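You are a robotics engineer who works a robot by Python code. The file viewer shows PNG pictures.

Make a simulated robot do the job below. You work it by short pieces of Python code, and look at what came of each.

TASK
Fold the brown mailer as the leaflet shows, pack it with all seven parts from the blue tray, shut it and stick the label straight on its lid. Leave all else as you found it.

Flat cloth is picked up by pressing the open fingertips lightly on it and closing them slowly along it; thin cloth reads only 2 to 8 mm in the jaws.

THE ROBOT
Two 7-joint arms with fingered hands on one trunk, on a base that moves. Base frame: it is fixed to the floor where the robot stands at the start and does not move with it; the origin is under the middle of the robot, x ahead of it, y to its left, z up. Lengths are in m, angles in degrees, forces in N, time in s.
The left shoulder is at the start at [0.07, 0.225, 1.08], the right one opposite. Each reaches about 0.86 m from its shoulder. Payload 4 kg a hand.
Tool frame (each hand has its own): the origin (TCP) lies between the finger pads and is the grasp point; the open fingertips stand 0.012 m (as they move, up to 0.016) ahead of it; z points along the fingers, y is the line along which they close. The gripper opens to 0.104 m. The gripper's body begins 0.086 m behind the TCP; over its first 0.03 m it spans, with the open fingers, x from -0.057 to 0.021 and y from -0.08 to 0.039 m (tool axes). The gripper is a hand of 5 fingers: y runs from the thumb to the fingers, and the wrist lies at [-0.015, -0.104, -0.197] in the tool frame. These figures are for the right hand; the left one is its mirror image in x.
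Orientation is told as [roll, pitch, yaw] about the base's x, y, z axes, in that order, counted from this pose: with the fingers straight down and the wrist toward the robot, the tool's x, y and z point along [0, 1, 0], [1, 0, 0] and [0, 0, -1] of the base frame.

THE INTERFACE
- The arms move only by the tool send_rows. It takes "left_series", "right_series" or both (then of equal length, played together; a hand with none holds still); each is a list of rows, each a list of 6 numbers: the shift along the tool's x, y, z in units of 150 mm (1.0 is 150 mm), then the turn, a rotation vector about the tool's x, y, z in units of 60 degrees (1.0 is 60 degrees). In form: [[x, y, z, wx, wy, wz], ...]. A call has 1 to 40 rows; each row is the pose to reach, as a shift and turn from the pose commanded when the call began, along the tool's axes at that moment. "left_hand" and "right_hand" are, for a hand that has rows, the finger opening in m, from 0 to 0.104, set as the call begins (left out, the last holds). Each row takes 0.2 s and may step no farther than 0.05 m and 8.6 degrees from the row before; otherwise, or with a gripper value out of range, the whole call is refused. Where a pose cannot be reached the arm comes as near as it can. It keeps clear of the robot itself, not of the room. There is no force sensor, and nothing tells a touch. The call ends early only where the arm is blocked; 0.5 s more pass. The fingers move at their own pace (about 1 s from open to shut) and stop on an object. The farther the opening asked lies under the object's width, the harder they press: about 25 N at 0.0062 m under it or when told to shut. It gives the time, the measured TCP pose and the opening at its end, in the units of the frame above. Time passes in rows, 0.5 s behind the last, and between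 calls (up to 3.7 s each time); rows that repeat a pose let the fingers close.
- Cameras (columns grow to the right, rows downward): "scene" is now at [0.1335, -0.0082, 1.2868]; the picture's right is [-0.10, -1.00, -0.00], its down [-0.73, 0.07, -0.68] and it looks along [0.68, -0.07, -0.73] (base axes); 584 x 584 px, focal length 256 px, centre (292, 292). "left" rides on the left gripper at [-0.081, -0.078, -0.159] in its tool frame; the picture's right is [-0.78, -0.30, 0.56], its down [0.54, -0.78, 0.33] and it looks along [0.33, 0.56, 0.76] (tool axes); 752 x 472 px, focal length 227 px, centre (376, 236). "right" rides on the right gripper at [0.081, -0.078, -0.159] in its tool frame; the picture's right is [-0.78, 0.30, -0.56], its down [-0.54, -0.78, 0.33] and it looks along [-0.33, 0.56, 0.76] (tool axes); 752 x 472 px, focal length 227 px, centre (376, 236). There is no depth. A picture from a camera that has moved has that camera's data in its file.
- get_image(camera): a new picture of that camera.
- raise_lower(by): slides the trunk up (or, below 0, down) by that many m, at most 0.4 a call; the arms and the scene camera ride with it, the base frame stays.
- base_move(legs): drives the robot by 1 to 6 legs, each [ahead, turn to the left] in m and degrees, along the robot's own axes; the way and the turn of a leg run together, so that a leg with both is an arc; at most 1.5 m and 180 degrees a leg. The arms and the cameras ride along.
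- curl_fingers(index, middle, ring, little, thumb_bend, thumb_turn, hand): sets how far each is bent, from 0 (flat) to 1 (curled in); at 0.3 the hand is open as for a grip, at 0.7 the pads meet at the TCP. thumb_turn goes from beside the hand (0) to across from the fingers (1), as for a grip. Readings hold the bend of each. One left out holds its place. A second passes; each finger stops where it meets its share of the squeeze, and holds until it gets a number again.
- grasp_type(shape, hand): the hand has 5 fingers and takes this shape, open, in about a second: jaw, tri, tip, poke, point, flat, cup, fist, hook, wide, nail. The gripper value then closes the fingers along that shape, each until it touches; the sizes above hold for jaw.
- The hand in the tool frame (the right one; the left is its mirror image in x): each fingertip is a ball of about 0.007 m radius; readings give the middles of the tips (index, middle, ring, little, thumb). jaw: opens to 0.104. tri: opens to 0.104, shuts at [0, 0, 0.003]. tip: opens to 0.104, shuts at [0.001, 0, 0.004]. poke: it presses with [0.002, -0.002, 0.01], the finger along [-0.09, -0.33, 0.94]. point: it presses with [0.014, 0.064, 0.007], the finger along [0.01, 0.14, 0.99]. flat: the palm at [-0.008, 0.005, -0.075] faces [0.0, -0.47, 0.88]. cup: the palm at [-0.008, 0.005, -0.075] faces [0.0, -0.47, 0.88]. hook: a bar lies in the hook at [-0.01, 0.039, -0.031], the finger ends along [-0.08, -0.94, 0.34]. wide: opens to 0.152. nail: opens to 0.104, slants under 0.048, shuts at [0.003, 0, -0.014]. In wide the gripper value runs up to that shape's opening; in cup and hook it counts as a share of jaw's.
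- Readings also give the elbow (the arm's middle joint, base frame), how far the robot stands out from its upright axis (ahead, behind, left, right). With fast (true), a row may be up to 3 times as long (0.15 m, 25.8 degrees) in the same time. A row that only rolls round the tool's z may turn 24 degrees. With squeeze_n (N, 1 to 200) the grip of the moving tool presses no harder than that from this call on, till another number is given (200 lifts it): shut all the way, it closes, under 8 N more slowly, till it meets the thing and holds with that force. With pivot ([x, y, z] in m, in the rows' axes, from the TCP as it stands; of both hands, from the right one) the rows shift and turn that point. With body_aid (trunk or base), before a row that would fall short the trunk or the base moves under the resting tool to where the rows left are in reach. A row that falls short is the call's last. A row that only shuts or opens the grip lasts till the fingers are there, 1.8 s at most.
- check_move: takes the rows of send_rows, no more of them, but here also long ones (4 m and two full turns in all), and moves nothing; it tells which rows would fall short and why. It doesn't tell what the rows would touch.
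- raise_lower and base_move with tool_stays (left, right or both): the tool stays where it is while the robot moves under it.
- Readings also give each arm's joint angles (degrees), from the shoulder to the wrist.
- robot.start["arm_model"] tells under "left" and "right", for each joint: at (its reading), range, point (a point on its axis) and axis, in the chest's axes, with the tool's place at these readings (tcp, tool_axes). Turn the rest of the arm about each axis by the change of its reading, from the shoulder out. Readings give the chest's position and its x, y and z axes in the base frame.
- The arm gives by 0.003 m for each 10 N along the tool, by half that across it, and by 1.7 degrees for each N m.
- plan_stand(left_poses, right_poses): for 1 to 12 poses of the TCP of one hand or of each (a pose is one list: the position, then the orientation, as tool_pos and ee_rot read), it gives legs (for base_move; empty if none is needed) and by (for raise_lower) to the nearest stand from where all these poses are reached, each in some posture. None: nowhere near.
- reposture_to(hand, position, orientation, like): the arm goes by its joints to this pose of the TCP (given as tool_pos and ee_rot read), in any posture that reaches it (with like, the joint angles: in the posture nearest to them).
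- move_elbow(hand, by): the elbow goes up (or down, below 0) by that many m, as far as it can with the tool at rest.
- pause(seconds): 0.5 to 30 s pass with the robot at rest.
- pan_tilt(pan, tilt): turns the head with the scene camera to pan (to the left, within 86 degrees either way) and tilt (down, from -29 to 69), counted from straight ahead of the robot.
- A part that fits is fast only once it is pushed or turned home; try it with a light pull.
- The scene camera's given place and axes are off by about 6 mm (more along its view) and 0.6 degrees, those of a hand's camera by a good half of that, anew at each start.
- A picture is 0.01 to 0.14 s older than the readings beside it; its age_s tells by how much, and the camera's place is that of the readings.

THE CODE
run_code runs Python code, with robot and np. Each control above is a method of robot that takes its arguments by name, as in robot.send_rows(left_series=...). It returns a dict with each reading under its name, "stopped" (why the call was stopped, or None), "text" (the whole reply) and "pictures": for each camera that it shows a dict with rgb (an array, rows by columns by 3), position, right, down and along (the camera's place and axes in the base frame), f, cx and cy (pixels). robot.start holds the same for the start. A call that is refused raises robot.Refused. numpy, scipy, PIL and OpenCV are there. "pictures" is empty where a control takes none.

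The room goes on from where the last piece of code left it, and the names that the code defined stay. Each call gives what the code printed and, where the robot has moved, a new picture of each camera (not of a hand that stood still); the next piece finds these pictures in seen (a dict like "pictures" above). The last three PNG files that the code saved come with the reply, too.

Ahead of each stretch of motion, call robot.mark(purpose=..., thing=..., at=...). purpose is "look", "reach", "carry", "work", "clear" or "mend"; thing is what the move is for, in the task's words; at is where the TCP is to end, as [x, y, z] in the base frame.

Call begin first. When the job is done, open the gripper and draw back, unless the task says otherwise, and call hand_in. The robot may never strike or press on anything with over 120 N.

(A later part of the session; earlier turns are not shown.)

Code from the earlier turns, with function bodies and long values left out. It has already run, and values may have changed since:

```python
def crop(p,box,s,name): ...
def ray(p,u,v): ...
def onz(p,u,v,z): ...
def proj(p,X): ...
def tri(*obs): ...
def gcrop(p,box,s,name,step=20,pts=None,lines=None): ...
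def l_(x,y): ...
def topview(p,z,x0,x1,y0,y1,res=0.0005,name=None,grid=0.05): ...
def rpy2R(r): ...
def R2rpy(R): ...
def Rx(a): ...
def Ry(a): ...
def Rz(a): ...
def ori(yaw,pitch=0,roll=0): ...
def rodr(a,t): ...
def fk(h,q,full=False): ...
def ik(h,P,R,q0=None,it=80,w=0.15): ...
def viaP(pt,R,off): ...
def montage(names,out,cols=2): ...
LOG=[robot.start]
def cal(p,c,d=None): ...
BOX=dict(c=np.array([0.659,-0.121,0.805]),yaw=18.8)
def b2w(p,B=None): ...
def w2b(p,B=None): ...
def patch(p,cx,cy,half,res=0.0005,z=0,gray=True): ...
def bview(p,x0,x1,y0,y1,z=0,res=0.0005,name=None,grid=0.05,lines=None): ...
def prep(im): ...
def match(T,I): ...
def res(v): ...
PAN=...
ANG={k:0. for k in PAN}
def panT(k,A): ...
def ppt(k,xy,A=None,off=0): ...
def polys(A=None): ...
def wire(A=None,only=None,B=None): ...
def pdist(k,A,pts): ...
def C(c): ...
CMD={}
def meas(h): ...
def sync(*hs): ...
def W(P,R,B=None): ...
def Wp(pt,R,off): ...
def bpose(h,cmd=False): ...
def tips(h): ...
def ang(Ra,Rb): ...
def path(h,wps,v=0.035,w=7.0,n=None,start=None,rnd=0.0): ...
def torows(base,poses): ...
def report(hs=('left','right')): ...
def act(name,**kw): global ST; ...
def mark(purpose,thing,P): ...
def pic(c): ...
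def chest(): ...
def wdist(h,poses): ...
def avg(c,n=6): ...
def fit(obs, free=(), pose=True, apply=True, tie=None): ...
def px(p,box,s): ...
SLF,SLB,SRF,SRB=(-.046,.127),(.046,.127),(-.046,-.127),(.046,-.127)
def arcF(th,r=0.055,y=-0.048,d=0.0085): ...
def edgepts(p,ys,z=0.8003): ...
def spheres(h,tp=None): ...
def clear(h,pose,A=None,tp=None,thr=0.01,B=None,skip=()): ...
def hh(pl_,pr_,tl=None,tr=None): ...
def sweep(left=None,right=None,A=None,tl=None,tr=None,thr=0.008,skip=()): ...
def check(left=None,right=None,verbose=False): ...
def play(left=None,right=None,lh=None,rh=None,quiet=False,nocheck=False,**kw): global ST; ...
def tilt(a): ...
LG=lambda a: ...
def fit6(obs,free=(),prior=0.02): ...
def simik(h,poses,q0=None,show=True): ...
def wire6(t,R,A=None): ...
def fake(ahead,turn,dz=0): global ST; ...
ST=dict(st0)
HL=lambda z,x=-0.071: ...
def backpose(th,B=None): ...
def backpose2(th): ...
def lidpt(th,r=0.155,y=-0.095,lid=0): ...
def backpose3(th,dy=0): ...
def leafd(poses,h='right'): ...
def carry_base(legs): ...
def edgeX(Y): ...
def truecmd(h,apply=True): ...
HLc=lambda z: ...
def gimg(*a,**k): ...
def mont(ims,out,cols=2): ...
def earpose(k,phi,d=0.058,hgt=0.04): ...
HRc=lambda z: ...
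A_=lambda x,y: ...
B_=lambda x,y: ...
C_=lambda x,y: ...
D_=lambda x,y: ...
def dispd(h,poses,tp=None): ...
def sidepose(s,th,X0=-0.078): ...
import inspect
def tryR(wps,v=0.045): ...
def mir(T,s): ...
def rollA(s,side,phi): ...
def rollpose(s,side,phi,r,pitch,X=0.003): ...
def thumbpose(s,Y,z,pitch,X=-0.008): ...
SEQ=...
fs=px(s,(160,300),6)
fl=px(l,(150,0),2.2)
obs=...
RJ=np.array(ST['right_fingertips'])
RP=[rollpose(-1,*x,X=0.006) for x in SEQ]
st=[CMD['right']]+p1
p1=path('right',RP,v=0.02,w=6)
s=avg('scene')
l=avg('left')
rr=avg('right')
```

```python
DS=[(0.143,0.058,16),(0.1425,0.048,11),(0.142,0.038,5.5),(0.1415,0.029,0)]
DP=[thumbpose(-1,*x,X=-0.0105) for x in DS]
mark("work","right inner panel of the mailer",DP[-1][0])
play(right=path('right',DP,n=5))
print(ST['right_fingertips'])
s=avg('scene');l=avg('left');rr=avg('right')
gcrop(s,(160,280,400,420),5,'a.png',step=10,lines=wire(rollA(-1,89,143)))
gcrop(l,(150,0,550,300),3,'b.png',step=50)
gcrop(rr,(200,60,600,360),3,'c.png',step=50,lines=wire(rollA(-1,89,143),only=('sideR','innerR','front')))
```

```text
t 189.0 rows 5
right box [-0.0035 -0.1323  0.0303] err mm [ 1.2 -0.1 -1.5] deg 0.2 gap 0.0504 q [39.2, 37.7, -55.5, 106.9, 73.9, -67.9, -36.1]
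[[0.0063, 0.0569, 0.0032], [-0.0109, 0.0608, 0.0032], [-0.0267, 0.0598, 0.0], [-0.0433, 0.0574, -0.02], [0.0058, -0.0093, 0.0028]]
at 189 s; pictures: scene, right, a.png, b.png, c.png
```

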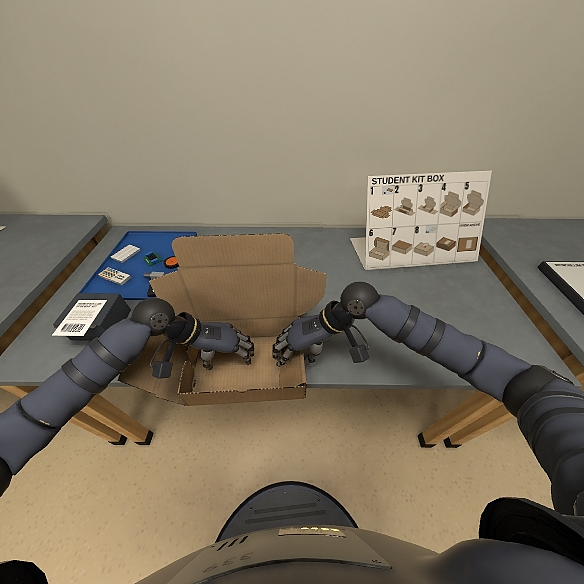

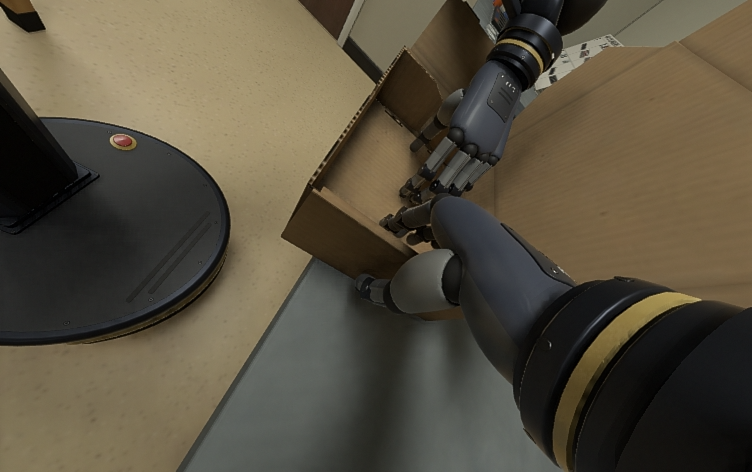

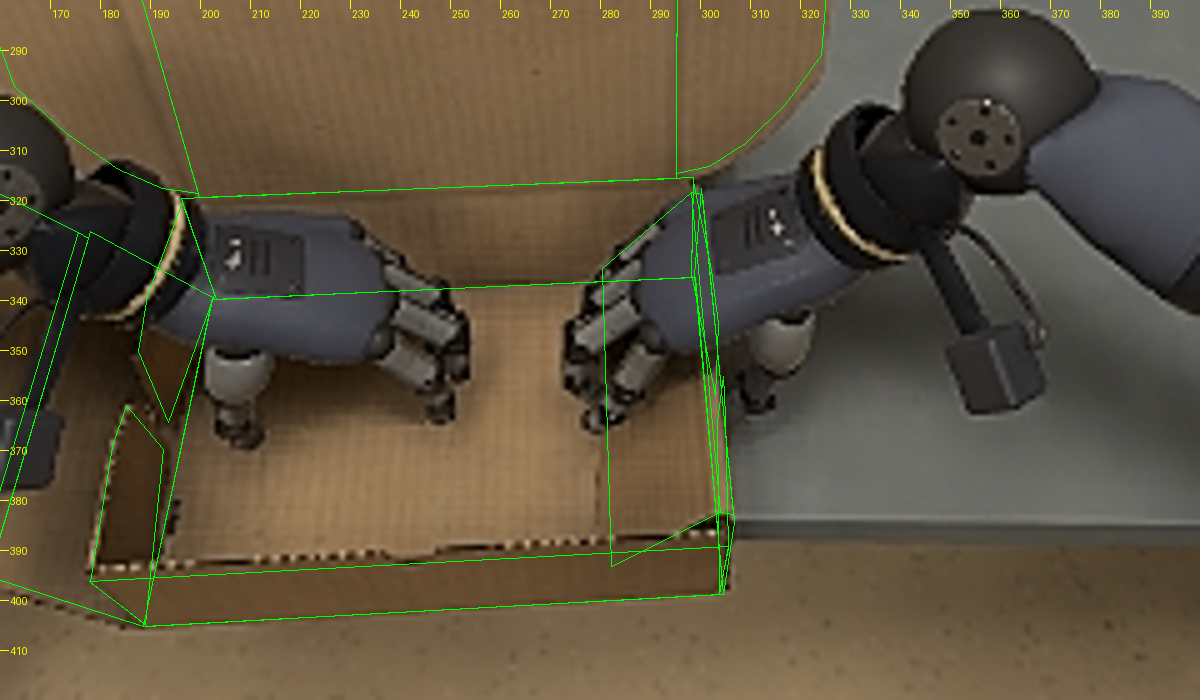

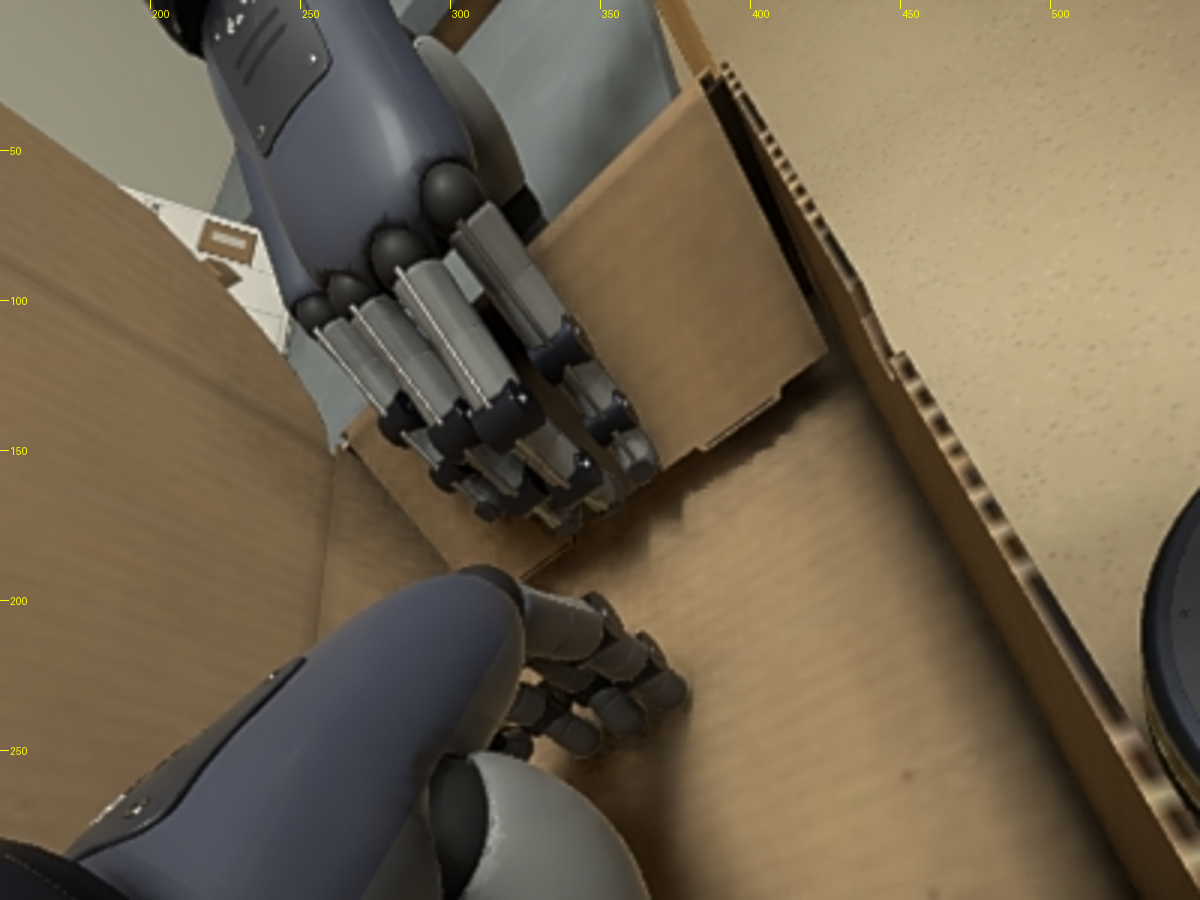

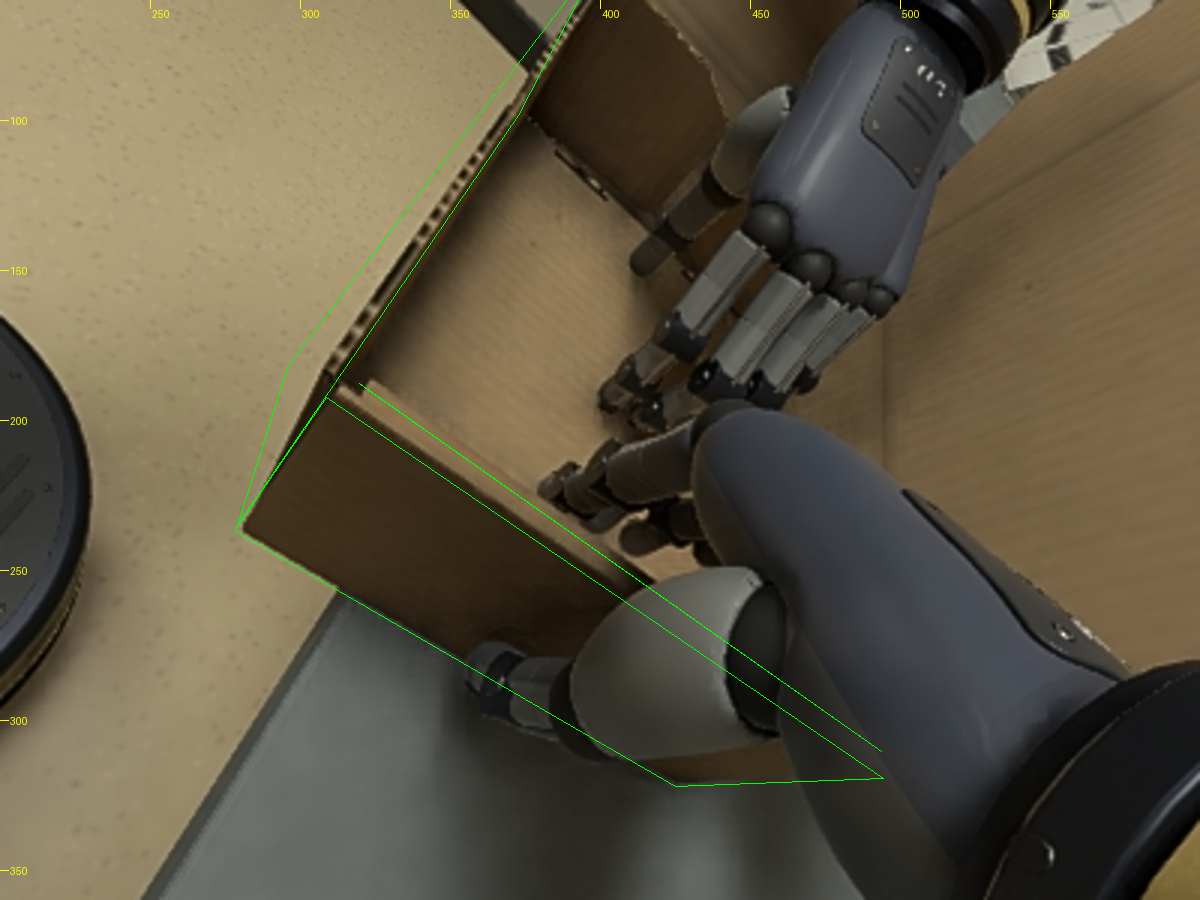

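```python
act('curl_fingers',index=0.72,middle=0.72,ring=0.72,little=0.6,hand='right')
print(ST['time_s'],ST['right_bend'],ST['right_fingertips'],ST['right_finger_gap']);report()
s=avg('scene');l=avg('left');rr=avg('right')
gcrop(s,(160,280,400,420),5,'a.png',step=10)
gcrop(l,(230,0,470,200),5,'b.png',step=50)
gcrop(rr,(200,60,600,360),3,'c.png',step=50)
```

```text
190.3 [0.31, 0.53, 0.55, 0.6, 0.69, 0.98] [[0.0063, 0.0569, 0.0032], [-0.0102, 0.0281, 0.006], [-0.0285, 0.0255, 0.002], [-0.0424, 0.0228, -0.0123], [0.0056, -0.0096, 0.0033]] 0.0517
left box [0.0052 0.0504 0.0139] err mm [-0.8 -1.9  7.9] deg 1.0 gap 0.0778 q [30.2, 38.6, -43.5, 103.8, 73.6, -70.3, -44.0]
right box [-0.0037 -0.1308  0.0325] err mm [1.  1.4 0.7] deg 0.4 gap 0.0517 q [39.4, 37.4, -55.6, 106.7, 73.8, -67.9, -36.3]
at 190 s; pictures: scene, left, a.png, b.png, c.png
```

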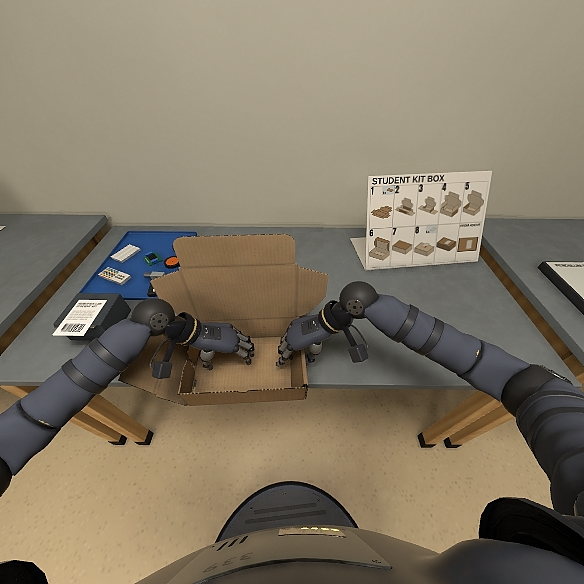

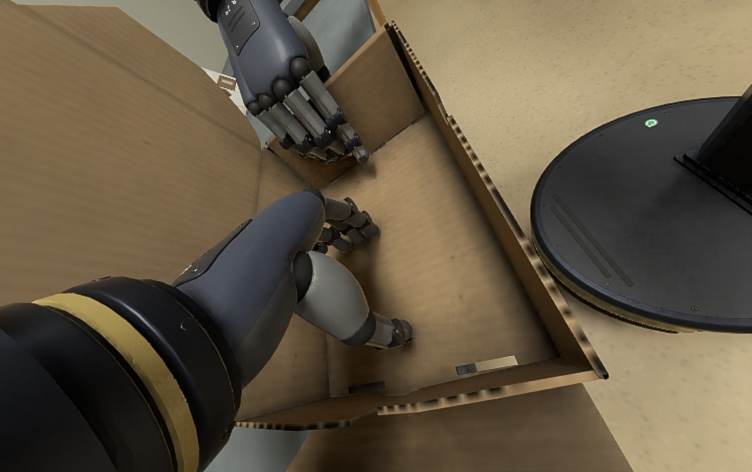

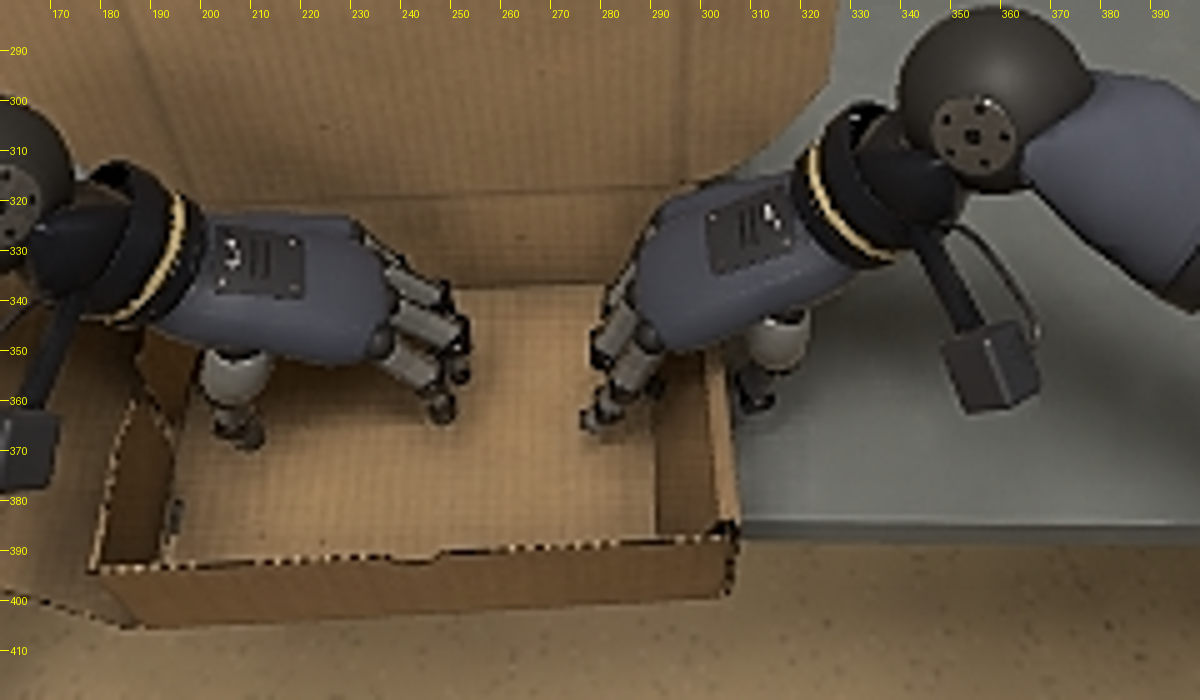

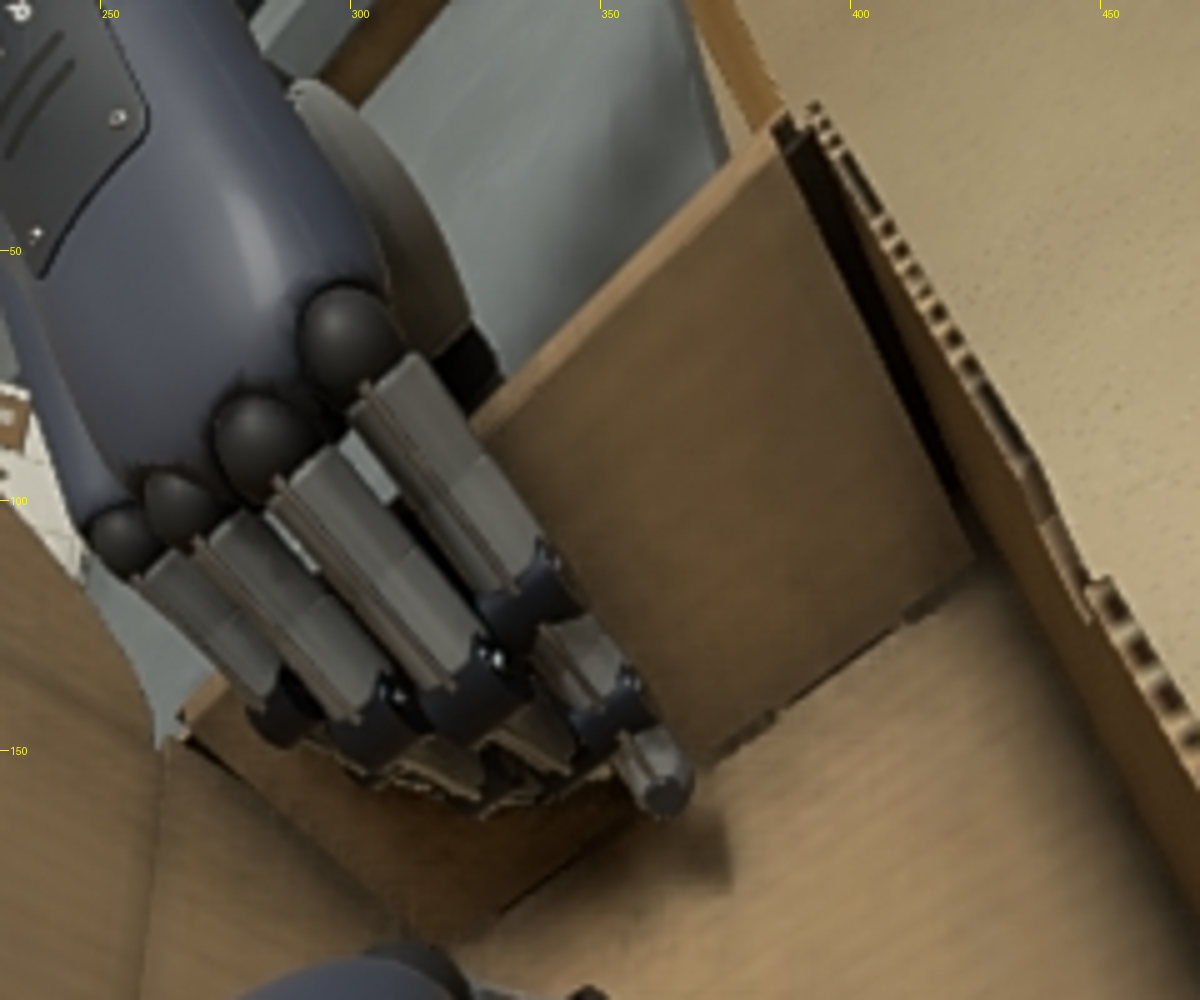

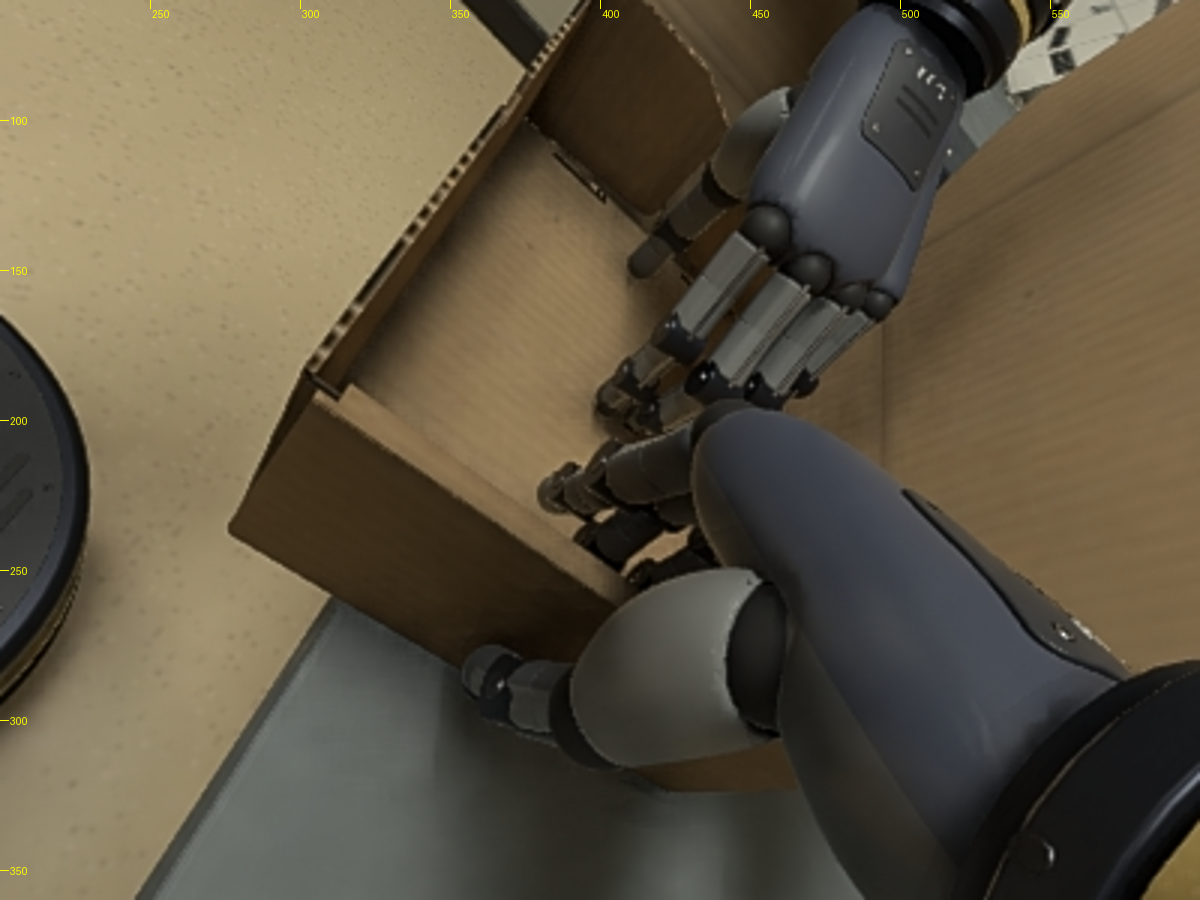

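```python
p=thumbpose(-1,0.1415,0.025,0,X=-0.0105)
play(right=[p,p],rh=0.0,squeeze_n=50)
print(ST['time_s'],ST['right_bend'],ST['right_fingertips'],ST['right_finger_gap']);report()
print(LOG[-1]['text'][:600])
s=avg('scene');l=avg('left');rr=avg('right')
gcrop(s,(160,280,400,420),5,'a.png',step=10)
gcrop(l,(230,0,470,200),5,'b.png',step=50)
gcrop(rr,(200,60,600,360),3,'c.png',step=50)
```

```text
t 191.2 rows 2
right box [-0.0047 -0.1304  0.0272] err mm [ 0.   1.8 -0.6] deg 0.3 gap 0.0406 q [39.0, 37.5, -55.7, 106.6, 73.6, -67.5, -36.7]
191.2 [0.35, 0.54, 0.53, 0.54, 0.67, 1.0] [[0.0063, 0.0494, 0.0038], [-0.0107, 0.0266, 0.0042], [-0.0284, 0.0303, -0.0003], [-0.0424, 0.03, -0.0107], [-0.0006, -0.0108, 0.0032]] 0.0406
left box [0.0044 0.05   0.0135] err mm [-1.6 -2.4  7.5] deg 1.0 gap 0.0769 q [30.2, 38.6, -43.6, 103.7, 73.6, -70.3, -44.1]
right box [-0.0047 -0.1304  0.0272] err mm [ 0.   1.8 -0.6] deg 0.3 gap 0.0406 q [39.0, 37.5, -55.7, 106.6, 73.6, -67.5, -36.7]
time_s: 191.2
left_tool_pos: [0.5453, -0.0516, 0.8138]
left_ee_rot: [0.4, -0.9, -68.4]
left_finger_gap: 0.0769
left_shape: jaw
left_bend: [0.39, 0.39, 0.39, 0.4, 0.41, 0.99]
left_fingertips: [[-0.0063, 0.0466, 0.0041], [0.0111, 0.0476, 0.0039], [0.0268, 0.0479, -0.0002], [0.043, 0.0474, -0.0146], [-0.0005, -0.0471, 0.0027]]
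left_joint angles: [30.2, 38.6, -43.6, 103.7, 73.6, -70.3, -44.1]
left_elbow: [0.2389, 0.1815, 0.978]
right_tool_pos: [0.579, -0.229, 0.8275]
right_ee_rot: [-0.2, 0.0, 103.9]
right_finger_gap: 0.0406
right_shape: jaw
right_bend: [0.35, 0.54, 0.53, 0.54, 0.67, 1.0]
right_fin
at 191 s; pictures: scene, right, a.png, b.png, c.png
```

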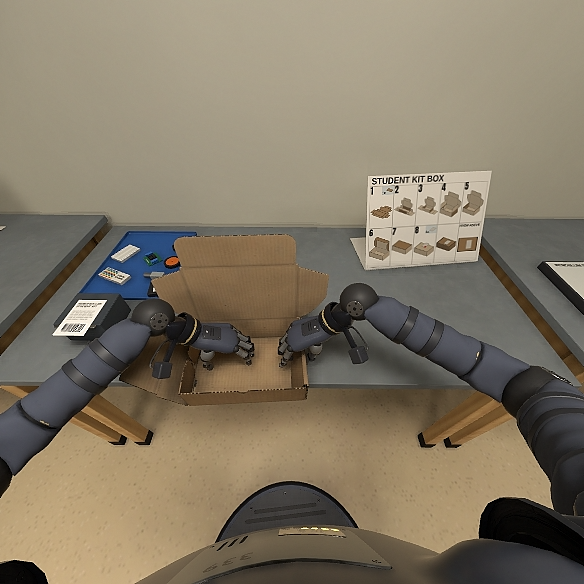

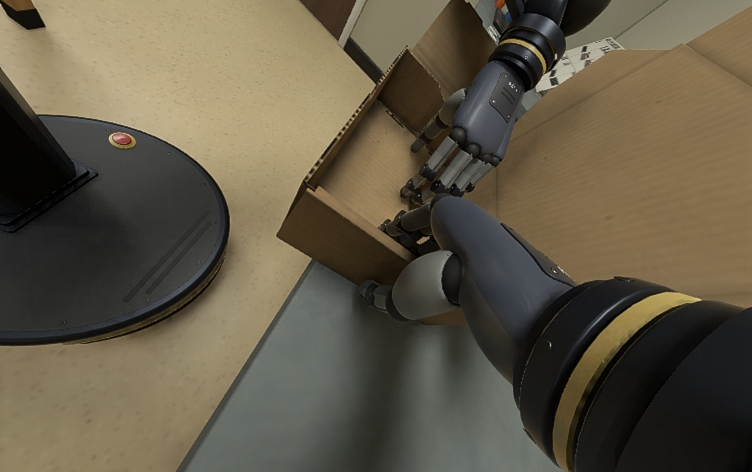

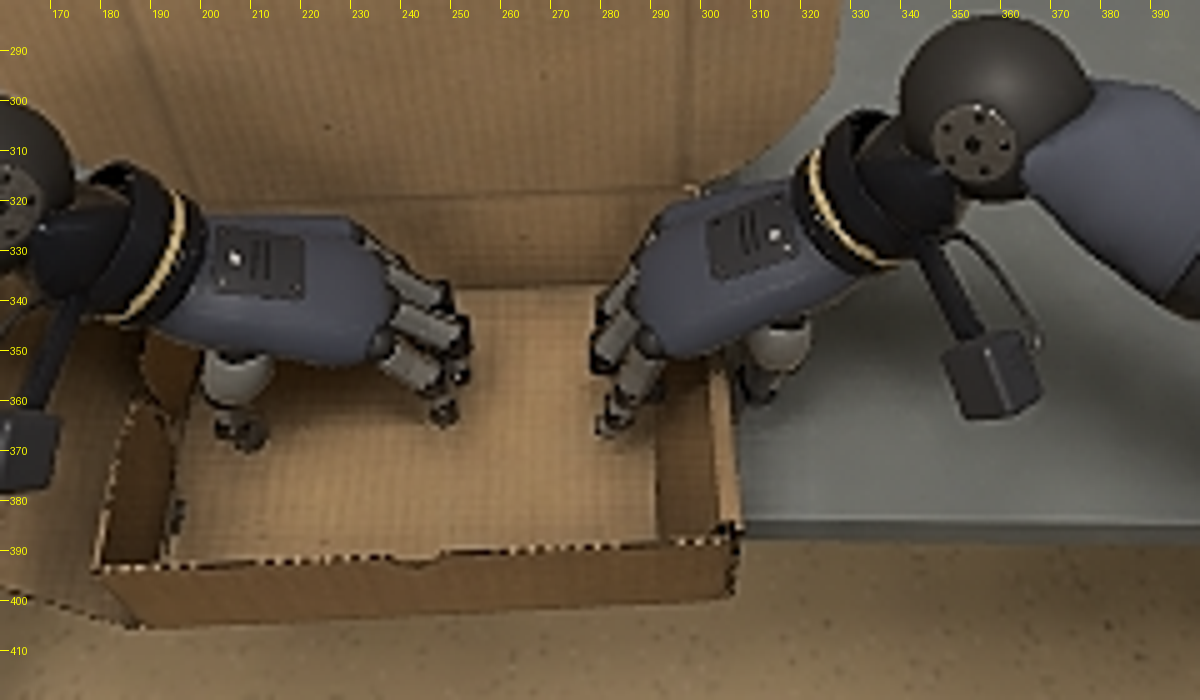

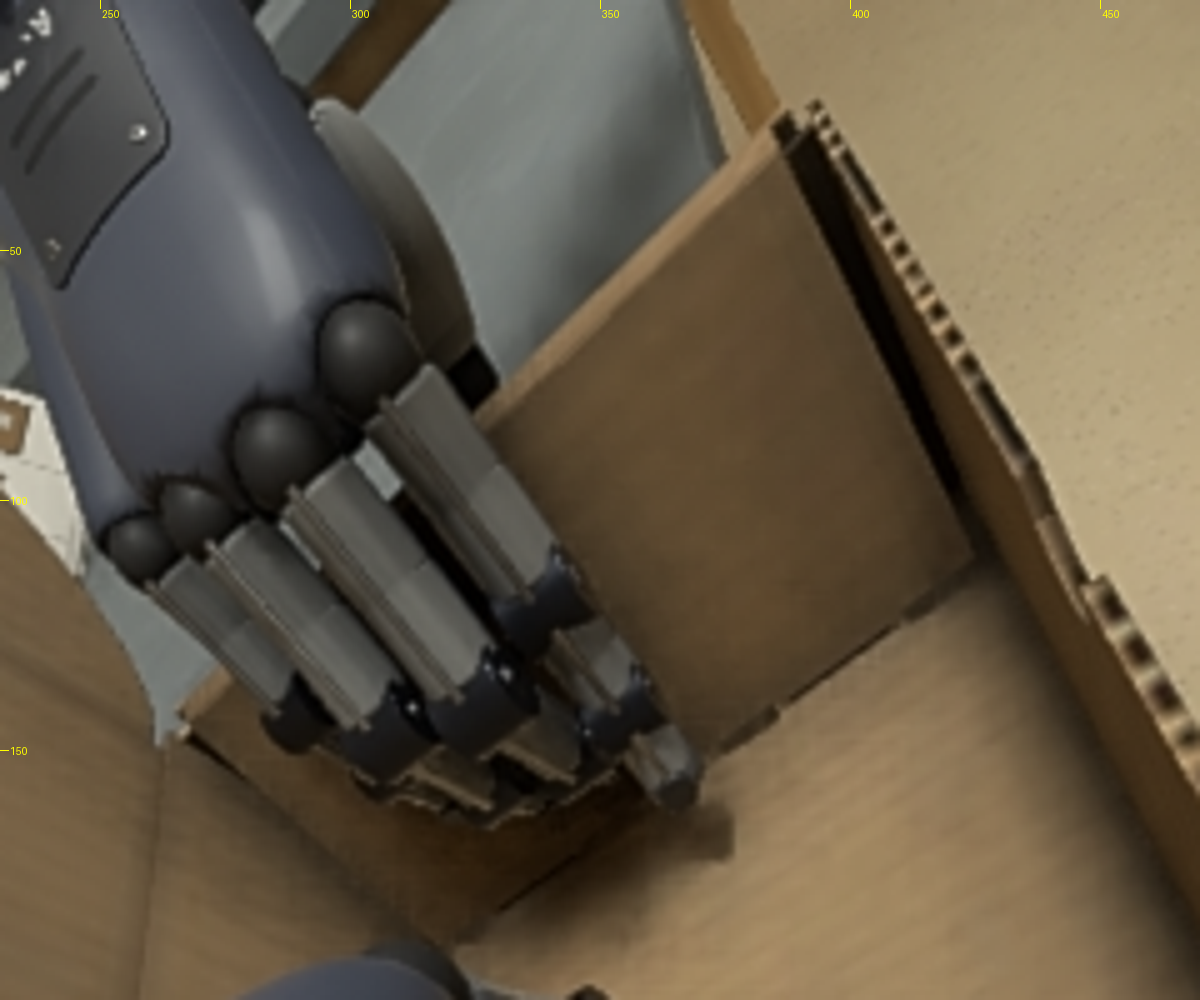

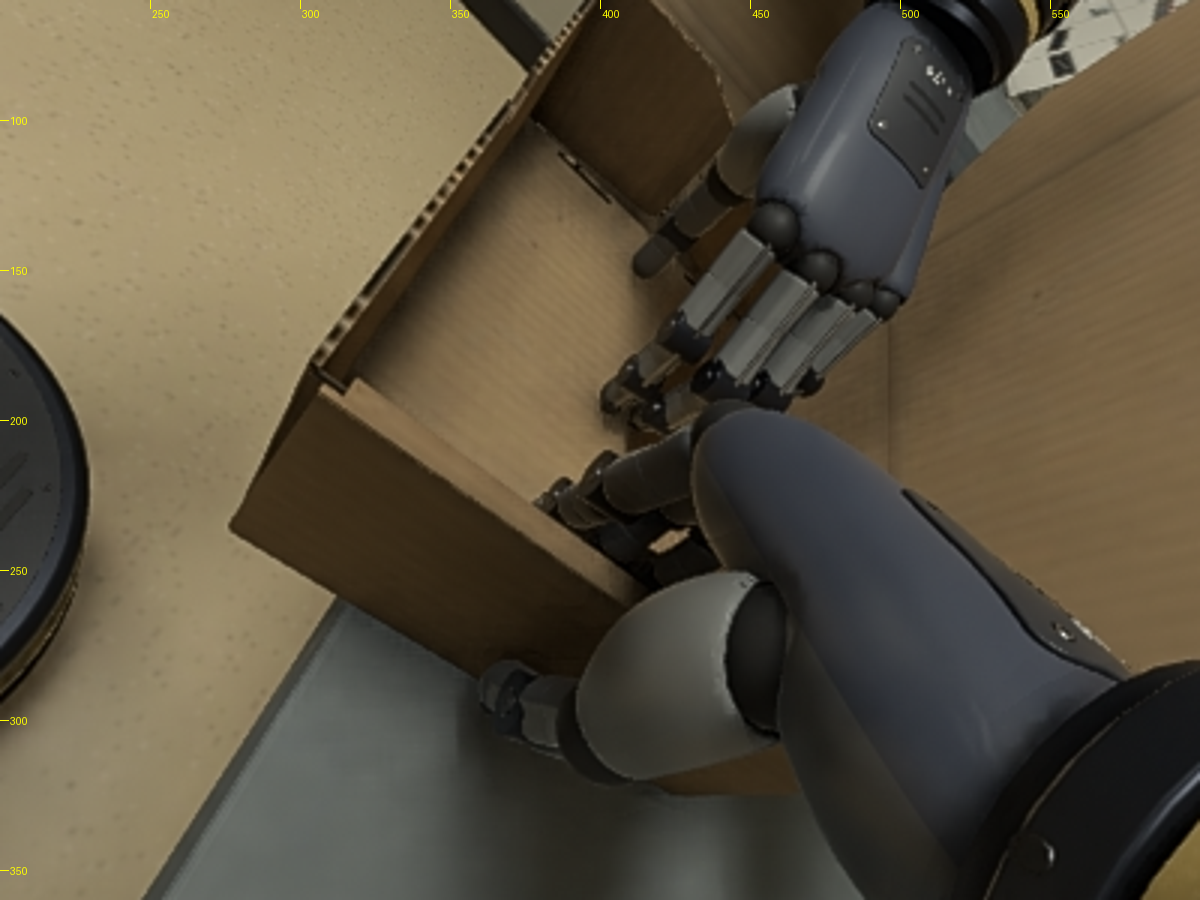

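```python
r=robot.get_image(camera='left')
print({k:r[k] for k in r if k.startswith('right_') or k=='time_s'})
l=avg('left')
gcrop(l,(230,0,470,200),5,'b.png',step=50)
```

```text
{}
at 191 s; pictures: b.png
```

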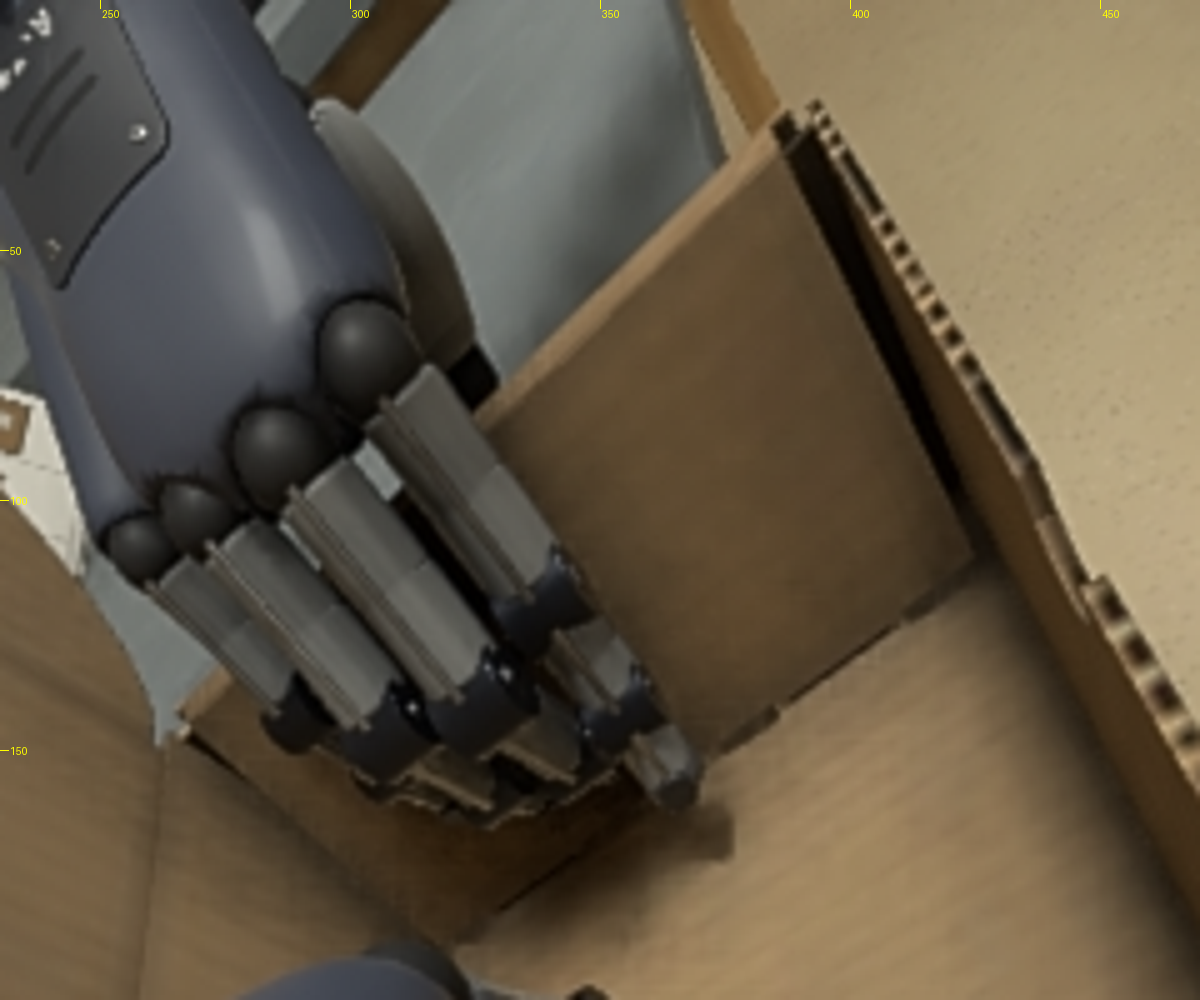

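```python
rr=avg('right',10);l=avg('left',10);s=avg('scene',10)
gcrop(rr,(265,160,365,250),11,'a.png',step=10)
def enh(p,g=0.6):
    q=dict(p);q['rgb']=(255*(p['rgb']/255.)**g).astype(np.uint8);return q
gcrop(enh(l),(360,10,450,160),8,'b.png',step=10)
gcrop(enh(l),(255,125,375,200),10,'c.png',step=10)
```

```text
at 191 s; pictures: a.png, b.png, c.png
```

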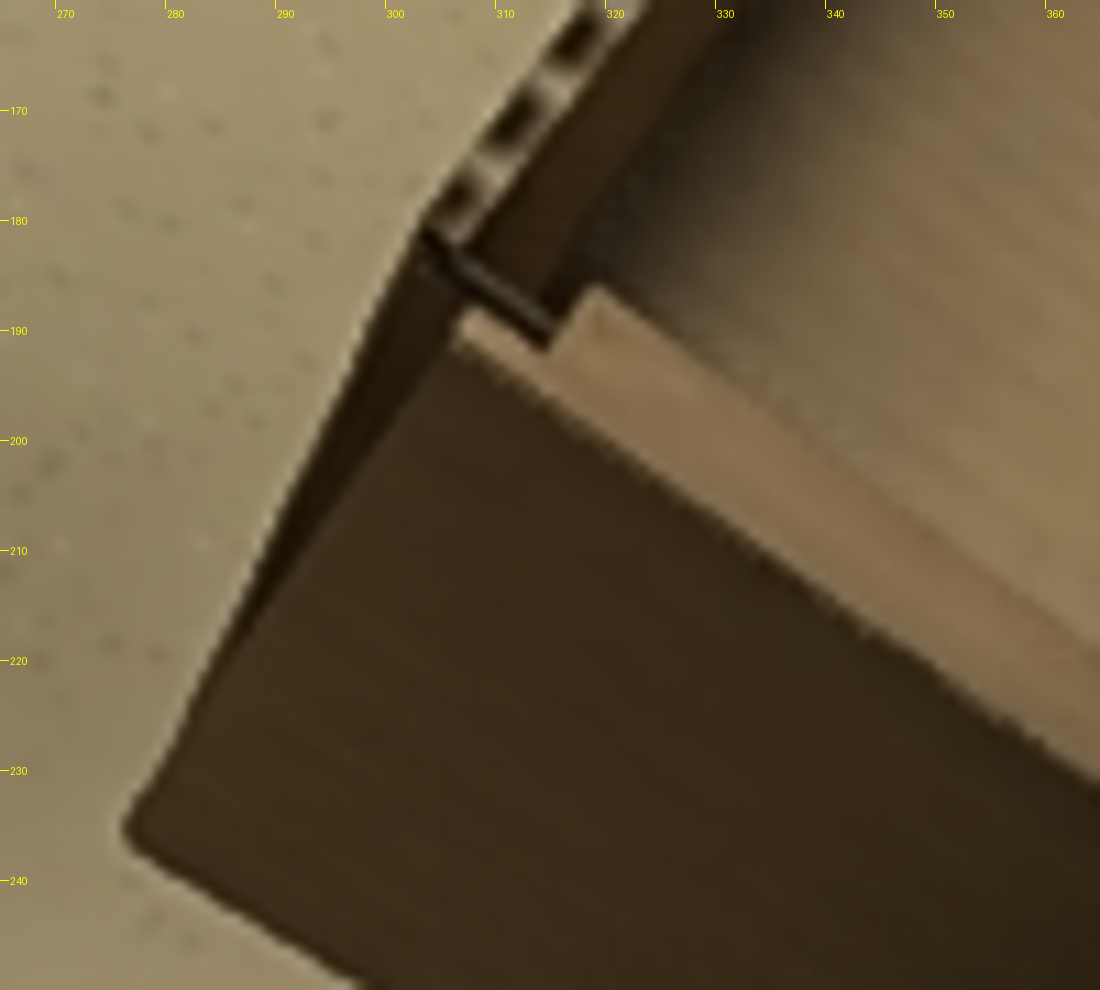

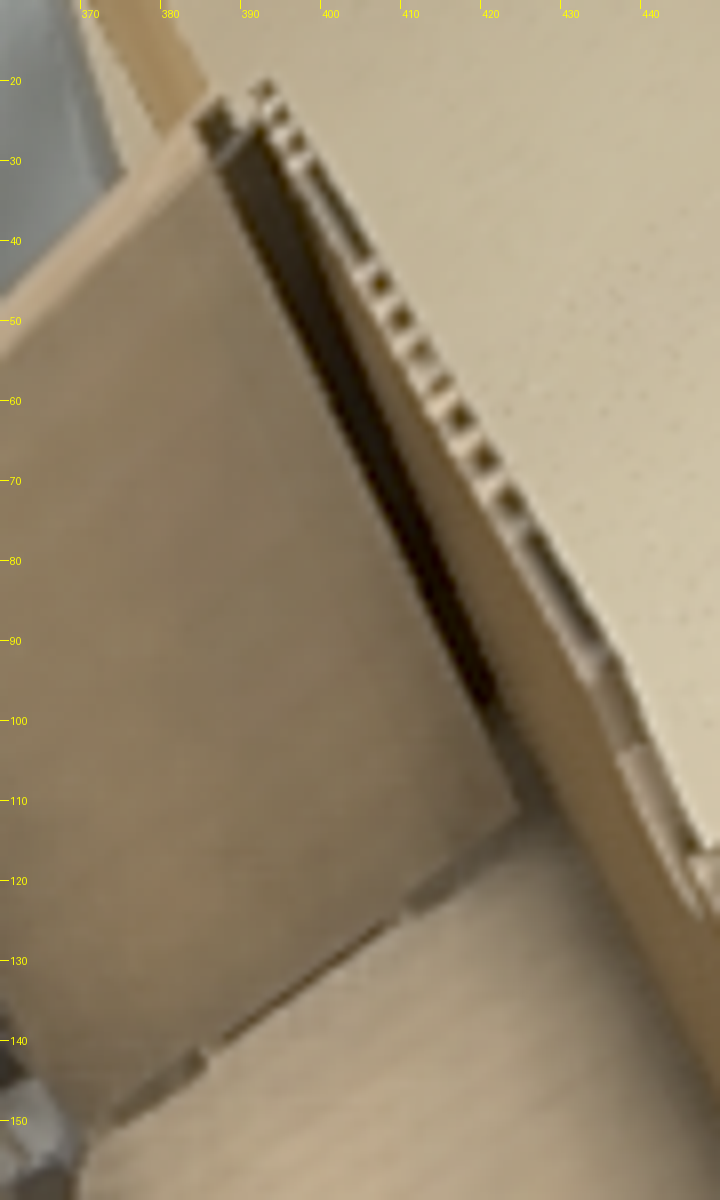

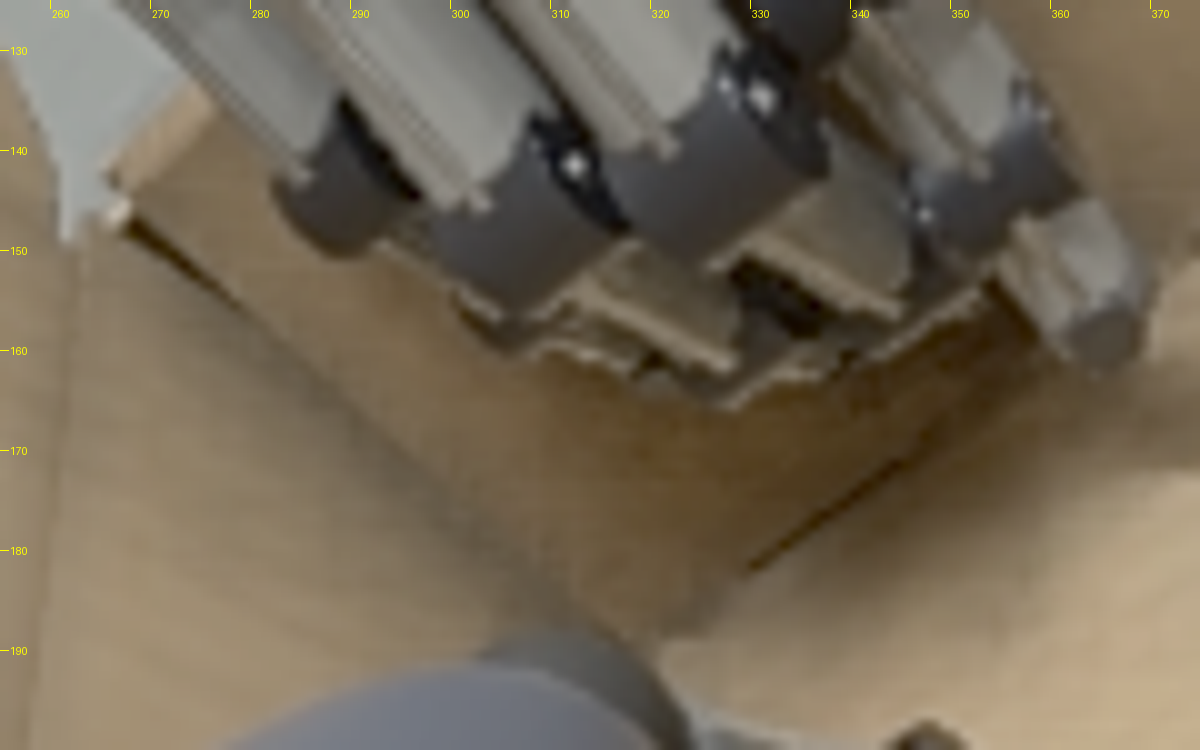

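```python
fr=px(rr,(265,160),11);fl=px(l,(360,10),8);fl2=px(l,(255,125),10)
gcrop(enh(l),(300,330,560,420),4.5,'a.png',step=20)
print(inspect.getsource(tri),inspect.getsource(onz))
def U(f,x,y): o=f(x,y,None,None);return o[:3]
for n,a_,b_ in [('side top front',U(fr,465,315),U(fl,220,97)),('strip inner front',U(fr,598,283),U(fl,210,152)),('strip outer front',U(fr,545,350),U(fl,195,122)),('front top',U(fr,440,232),U(fl,260,88))]:
    t=tri([a_,b_]);print(n,t, np.round(w2b(t[0] if isinstance(t,tuple) else t),4))
for n,o in [('side bottom front',U(fr,123,828))]: print(n,np.round(w2b(onz(*o,0.8003)),4))
for n,o in [('tabF a',U(fl,222,1043)),('tabF b',U(fl,398,915)),('tabB a',U(fl2,748,572)),('tabB b',U(fl2,905,460)),('corner',U(fl,522,808))]:
    print(n,[np.round(w2b(onz(*o,0.8003+z)),4) for z in (0.0025,0.006)])
```

```text
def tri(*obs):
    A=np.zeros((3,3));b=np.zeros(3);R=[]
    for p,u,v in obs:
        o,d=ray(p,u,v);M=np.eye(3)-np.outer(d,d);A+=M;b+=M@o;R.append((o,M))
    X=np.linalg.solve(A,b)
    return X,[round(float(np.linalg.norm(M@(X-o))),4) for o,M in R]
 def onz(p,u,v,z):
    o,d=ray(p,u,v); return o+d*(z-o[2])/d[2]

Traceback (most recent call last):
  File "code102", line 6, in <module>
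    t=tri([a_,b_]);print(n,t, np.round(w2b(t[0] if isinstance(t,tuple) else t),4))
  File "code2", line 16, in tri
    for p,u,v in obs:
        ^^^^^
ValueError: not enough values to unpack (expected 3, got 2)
at 191 s; pictures: a.png
```

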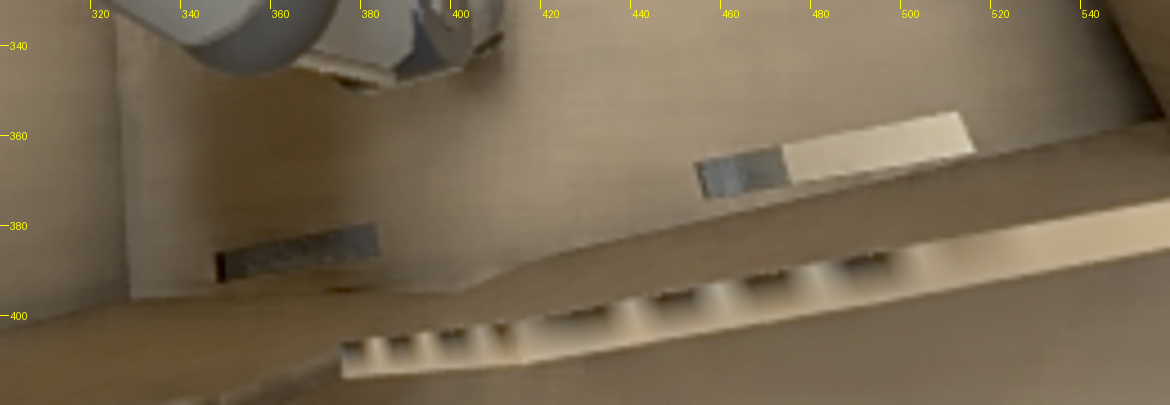

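```python
for n,a_,b_ in [('side top front',U(fr,465,315),U(fl,220,97)),('strip inner front',U(fr,598,283),U(fl,210,152)),('strip outer front',U(fr,545,350),U(fl,195,122)),('front top',U(fr,440,232),U(fl,260,88))]:
    t=tri(a_,b_);print(n,t[1], np.round(w2b(t[0]),4))
for n,o in [('side bottom front',U(fr,123,828))]: print(n,np.round(w2b(onz(*o,0.8003)),4))
for n,o in [('tabF a',U(fl,222,1043)),('tabF b',U(fl,398,915)),('tabB a',U(fl2,748,572)),('tabB b',U(fl2,905,460)),('corner',U(fl,522,808))]:
    print(n,[np.round(w2b(onz(*o,0.8003+z)),4) for z in (0.0025,0.006)])
f3=px(l,(300,330),4.5)
for o in [U(f3,693,162),U(f3,706,199),U(f3,958,112),U(f3,975,151),U(f3,215,254),U(f3,218,283),U(f3,377,224),U(f3,379,254)]: print(np.round(w2b(onz(*o,0.8025)),4))
P,R=meas('right');print(np.round(w2b(np.array(ST['right_fingertips'])@R.T+P),4))
```

```text
side top front [0.0011, 0.0011] [-0.0899 -0.135   0.0818]
strip inner front [0.0016, 0.0016] [-0.086  -0.1281  0.0813]
strip outer front [0.0014, 0.0014] [-0.0862 -0.1342  0.0821]
front top [0.0013, 0.0013] [-0.0933 -0.1311  0.0811]
side bottom front [-0.0885 -0.132   0.    ]
tabF a [array([-0.0346, -0.1106,  0.0025]), array([-0.0356, -0.1059,  0.006 ])]
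tabF b [array([-0.0642, -0.1107,  0.0025]), array([-0.0646, -0.106 ,  0.006 ])]
tabB a [array([ 0.0591, -0.1111,  0.0025]), array([ 0.0561, -0.1064,  0.006 ])]
tabB b [array([ 0.0311, -0.1107,  0.0025]), array([ 0.0287, -0.106 ,  0.006 ])]
corner [array([-0.0844, -0.1136,  0.0025]), array([-0.0844, -0.1089,  0.006 ])]
[-0.029   0.1203  0.0022]
[-0.0292  0.125   0.0022]
[-0.0654  0.1206  0.0022]
[-0.0654  0.1251  0.0022]
[0.0632 0.1199 0.0022]
[0.0631 0.1244 0.0022]
[0.027  0.1202 0.0022]
[0.0277 0.1244 0.0022]
[[-0.0112 -0.081   0.0234]
 [ 0.0059 -0.1037  0.023 ]
 [ 0.0236 -0.0999  0.0276]
 [ 0.0375 -0.1002  0.038 ]
 [-0.004  -0.1412  0.024 ]]
at 191 s; pictures: none, as the robot has not moved
```

```python
pp=path('right',[thumbpose(-1,0.139,0.0245,8,X=-0.0105)],n=7)
play(right=pp)
print(ST['time_s'],ST['right_bend'],ST['right_fingertips'],ST['right_finger_gap']);report(('left',))
s=avg('scene');l=avg('left');rr=avg('right')
gcrop(s,(160,280,400,420),5,'a.png',step=10)
gcrop(enh(l),(230,0,470,200),5,'b.png',step=50)
gcrop(rr,(200,60,600,360),3,'c.png',step=50)
```

```text
t 193.1 rows 7
right box [-0.0049 -0.1319  0.0269] err mm [-0.2 -1.7 -1.7] deg 0.6 gap 0.0413 q [34.7, 39.7, -52.2, 105.8, 80.2, -61.8, -44.2]
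193.1 [0.45, 0.52, 0.5, 0.49, 0.66, 1.0] [[0.007, 0.0338, 0.0083], [-0.011, 0.0287, 0.0046], [-0.0272, 0.0337, 0.0], [-0.043, 0.0363, -0.0121], [-0.0002, -0.0058, 0.0009]] 0.0413
left box [0.0059 0.0506 0.0141] err mm [-0.1 -1.7  8.1] deg 0.9 gap 0.0782 q [30.1, 38.8, -43.4, 103.7, 73.7, -70.3, -44.3]
at 193 s; pictures: scene, right, a.png, b.png, c.png
```

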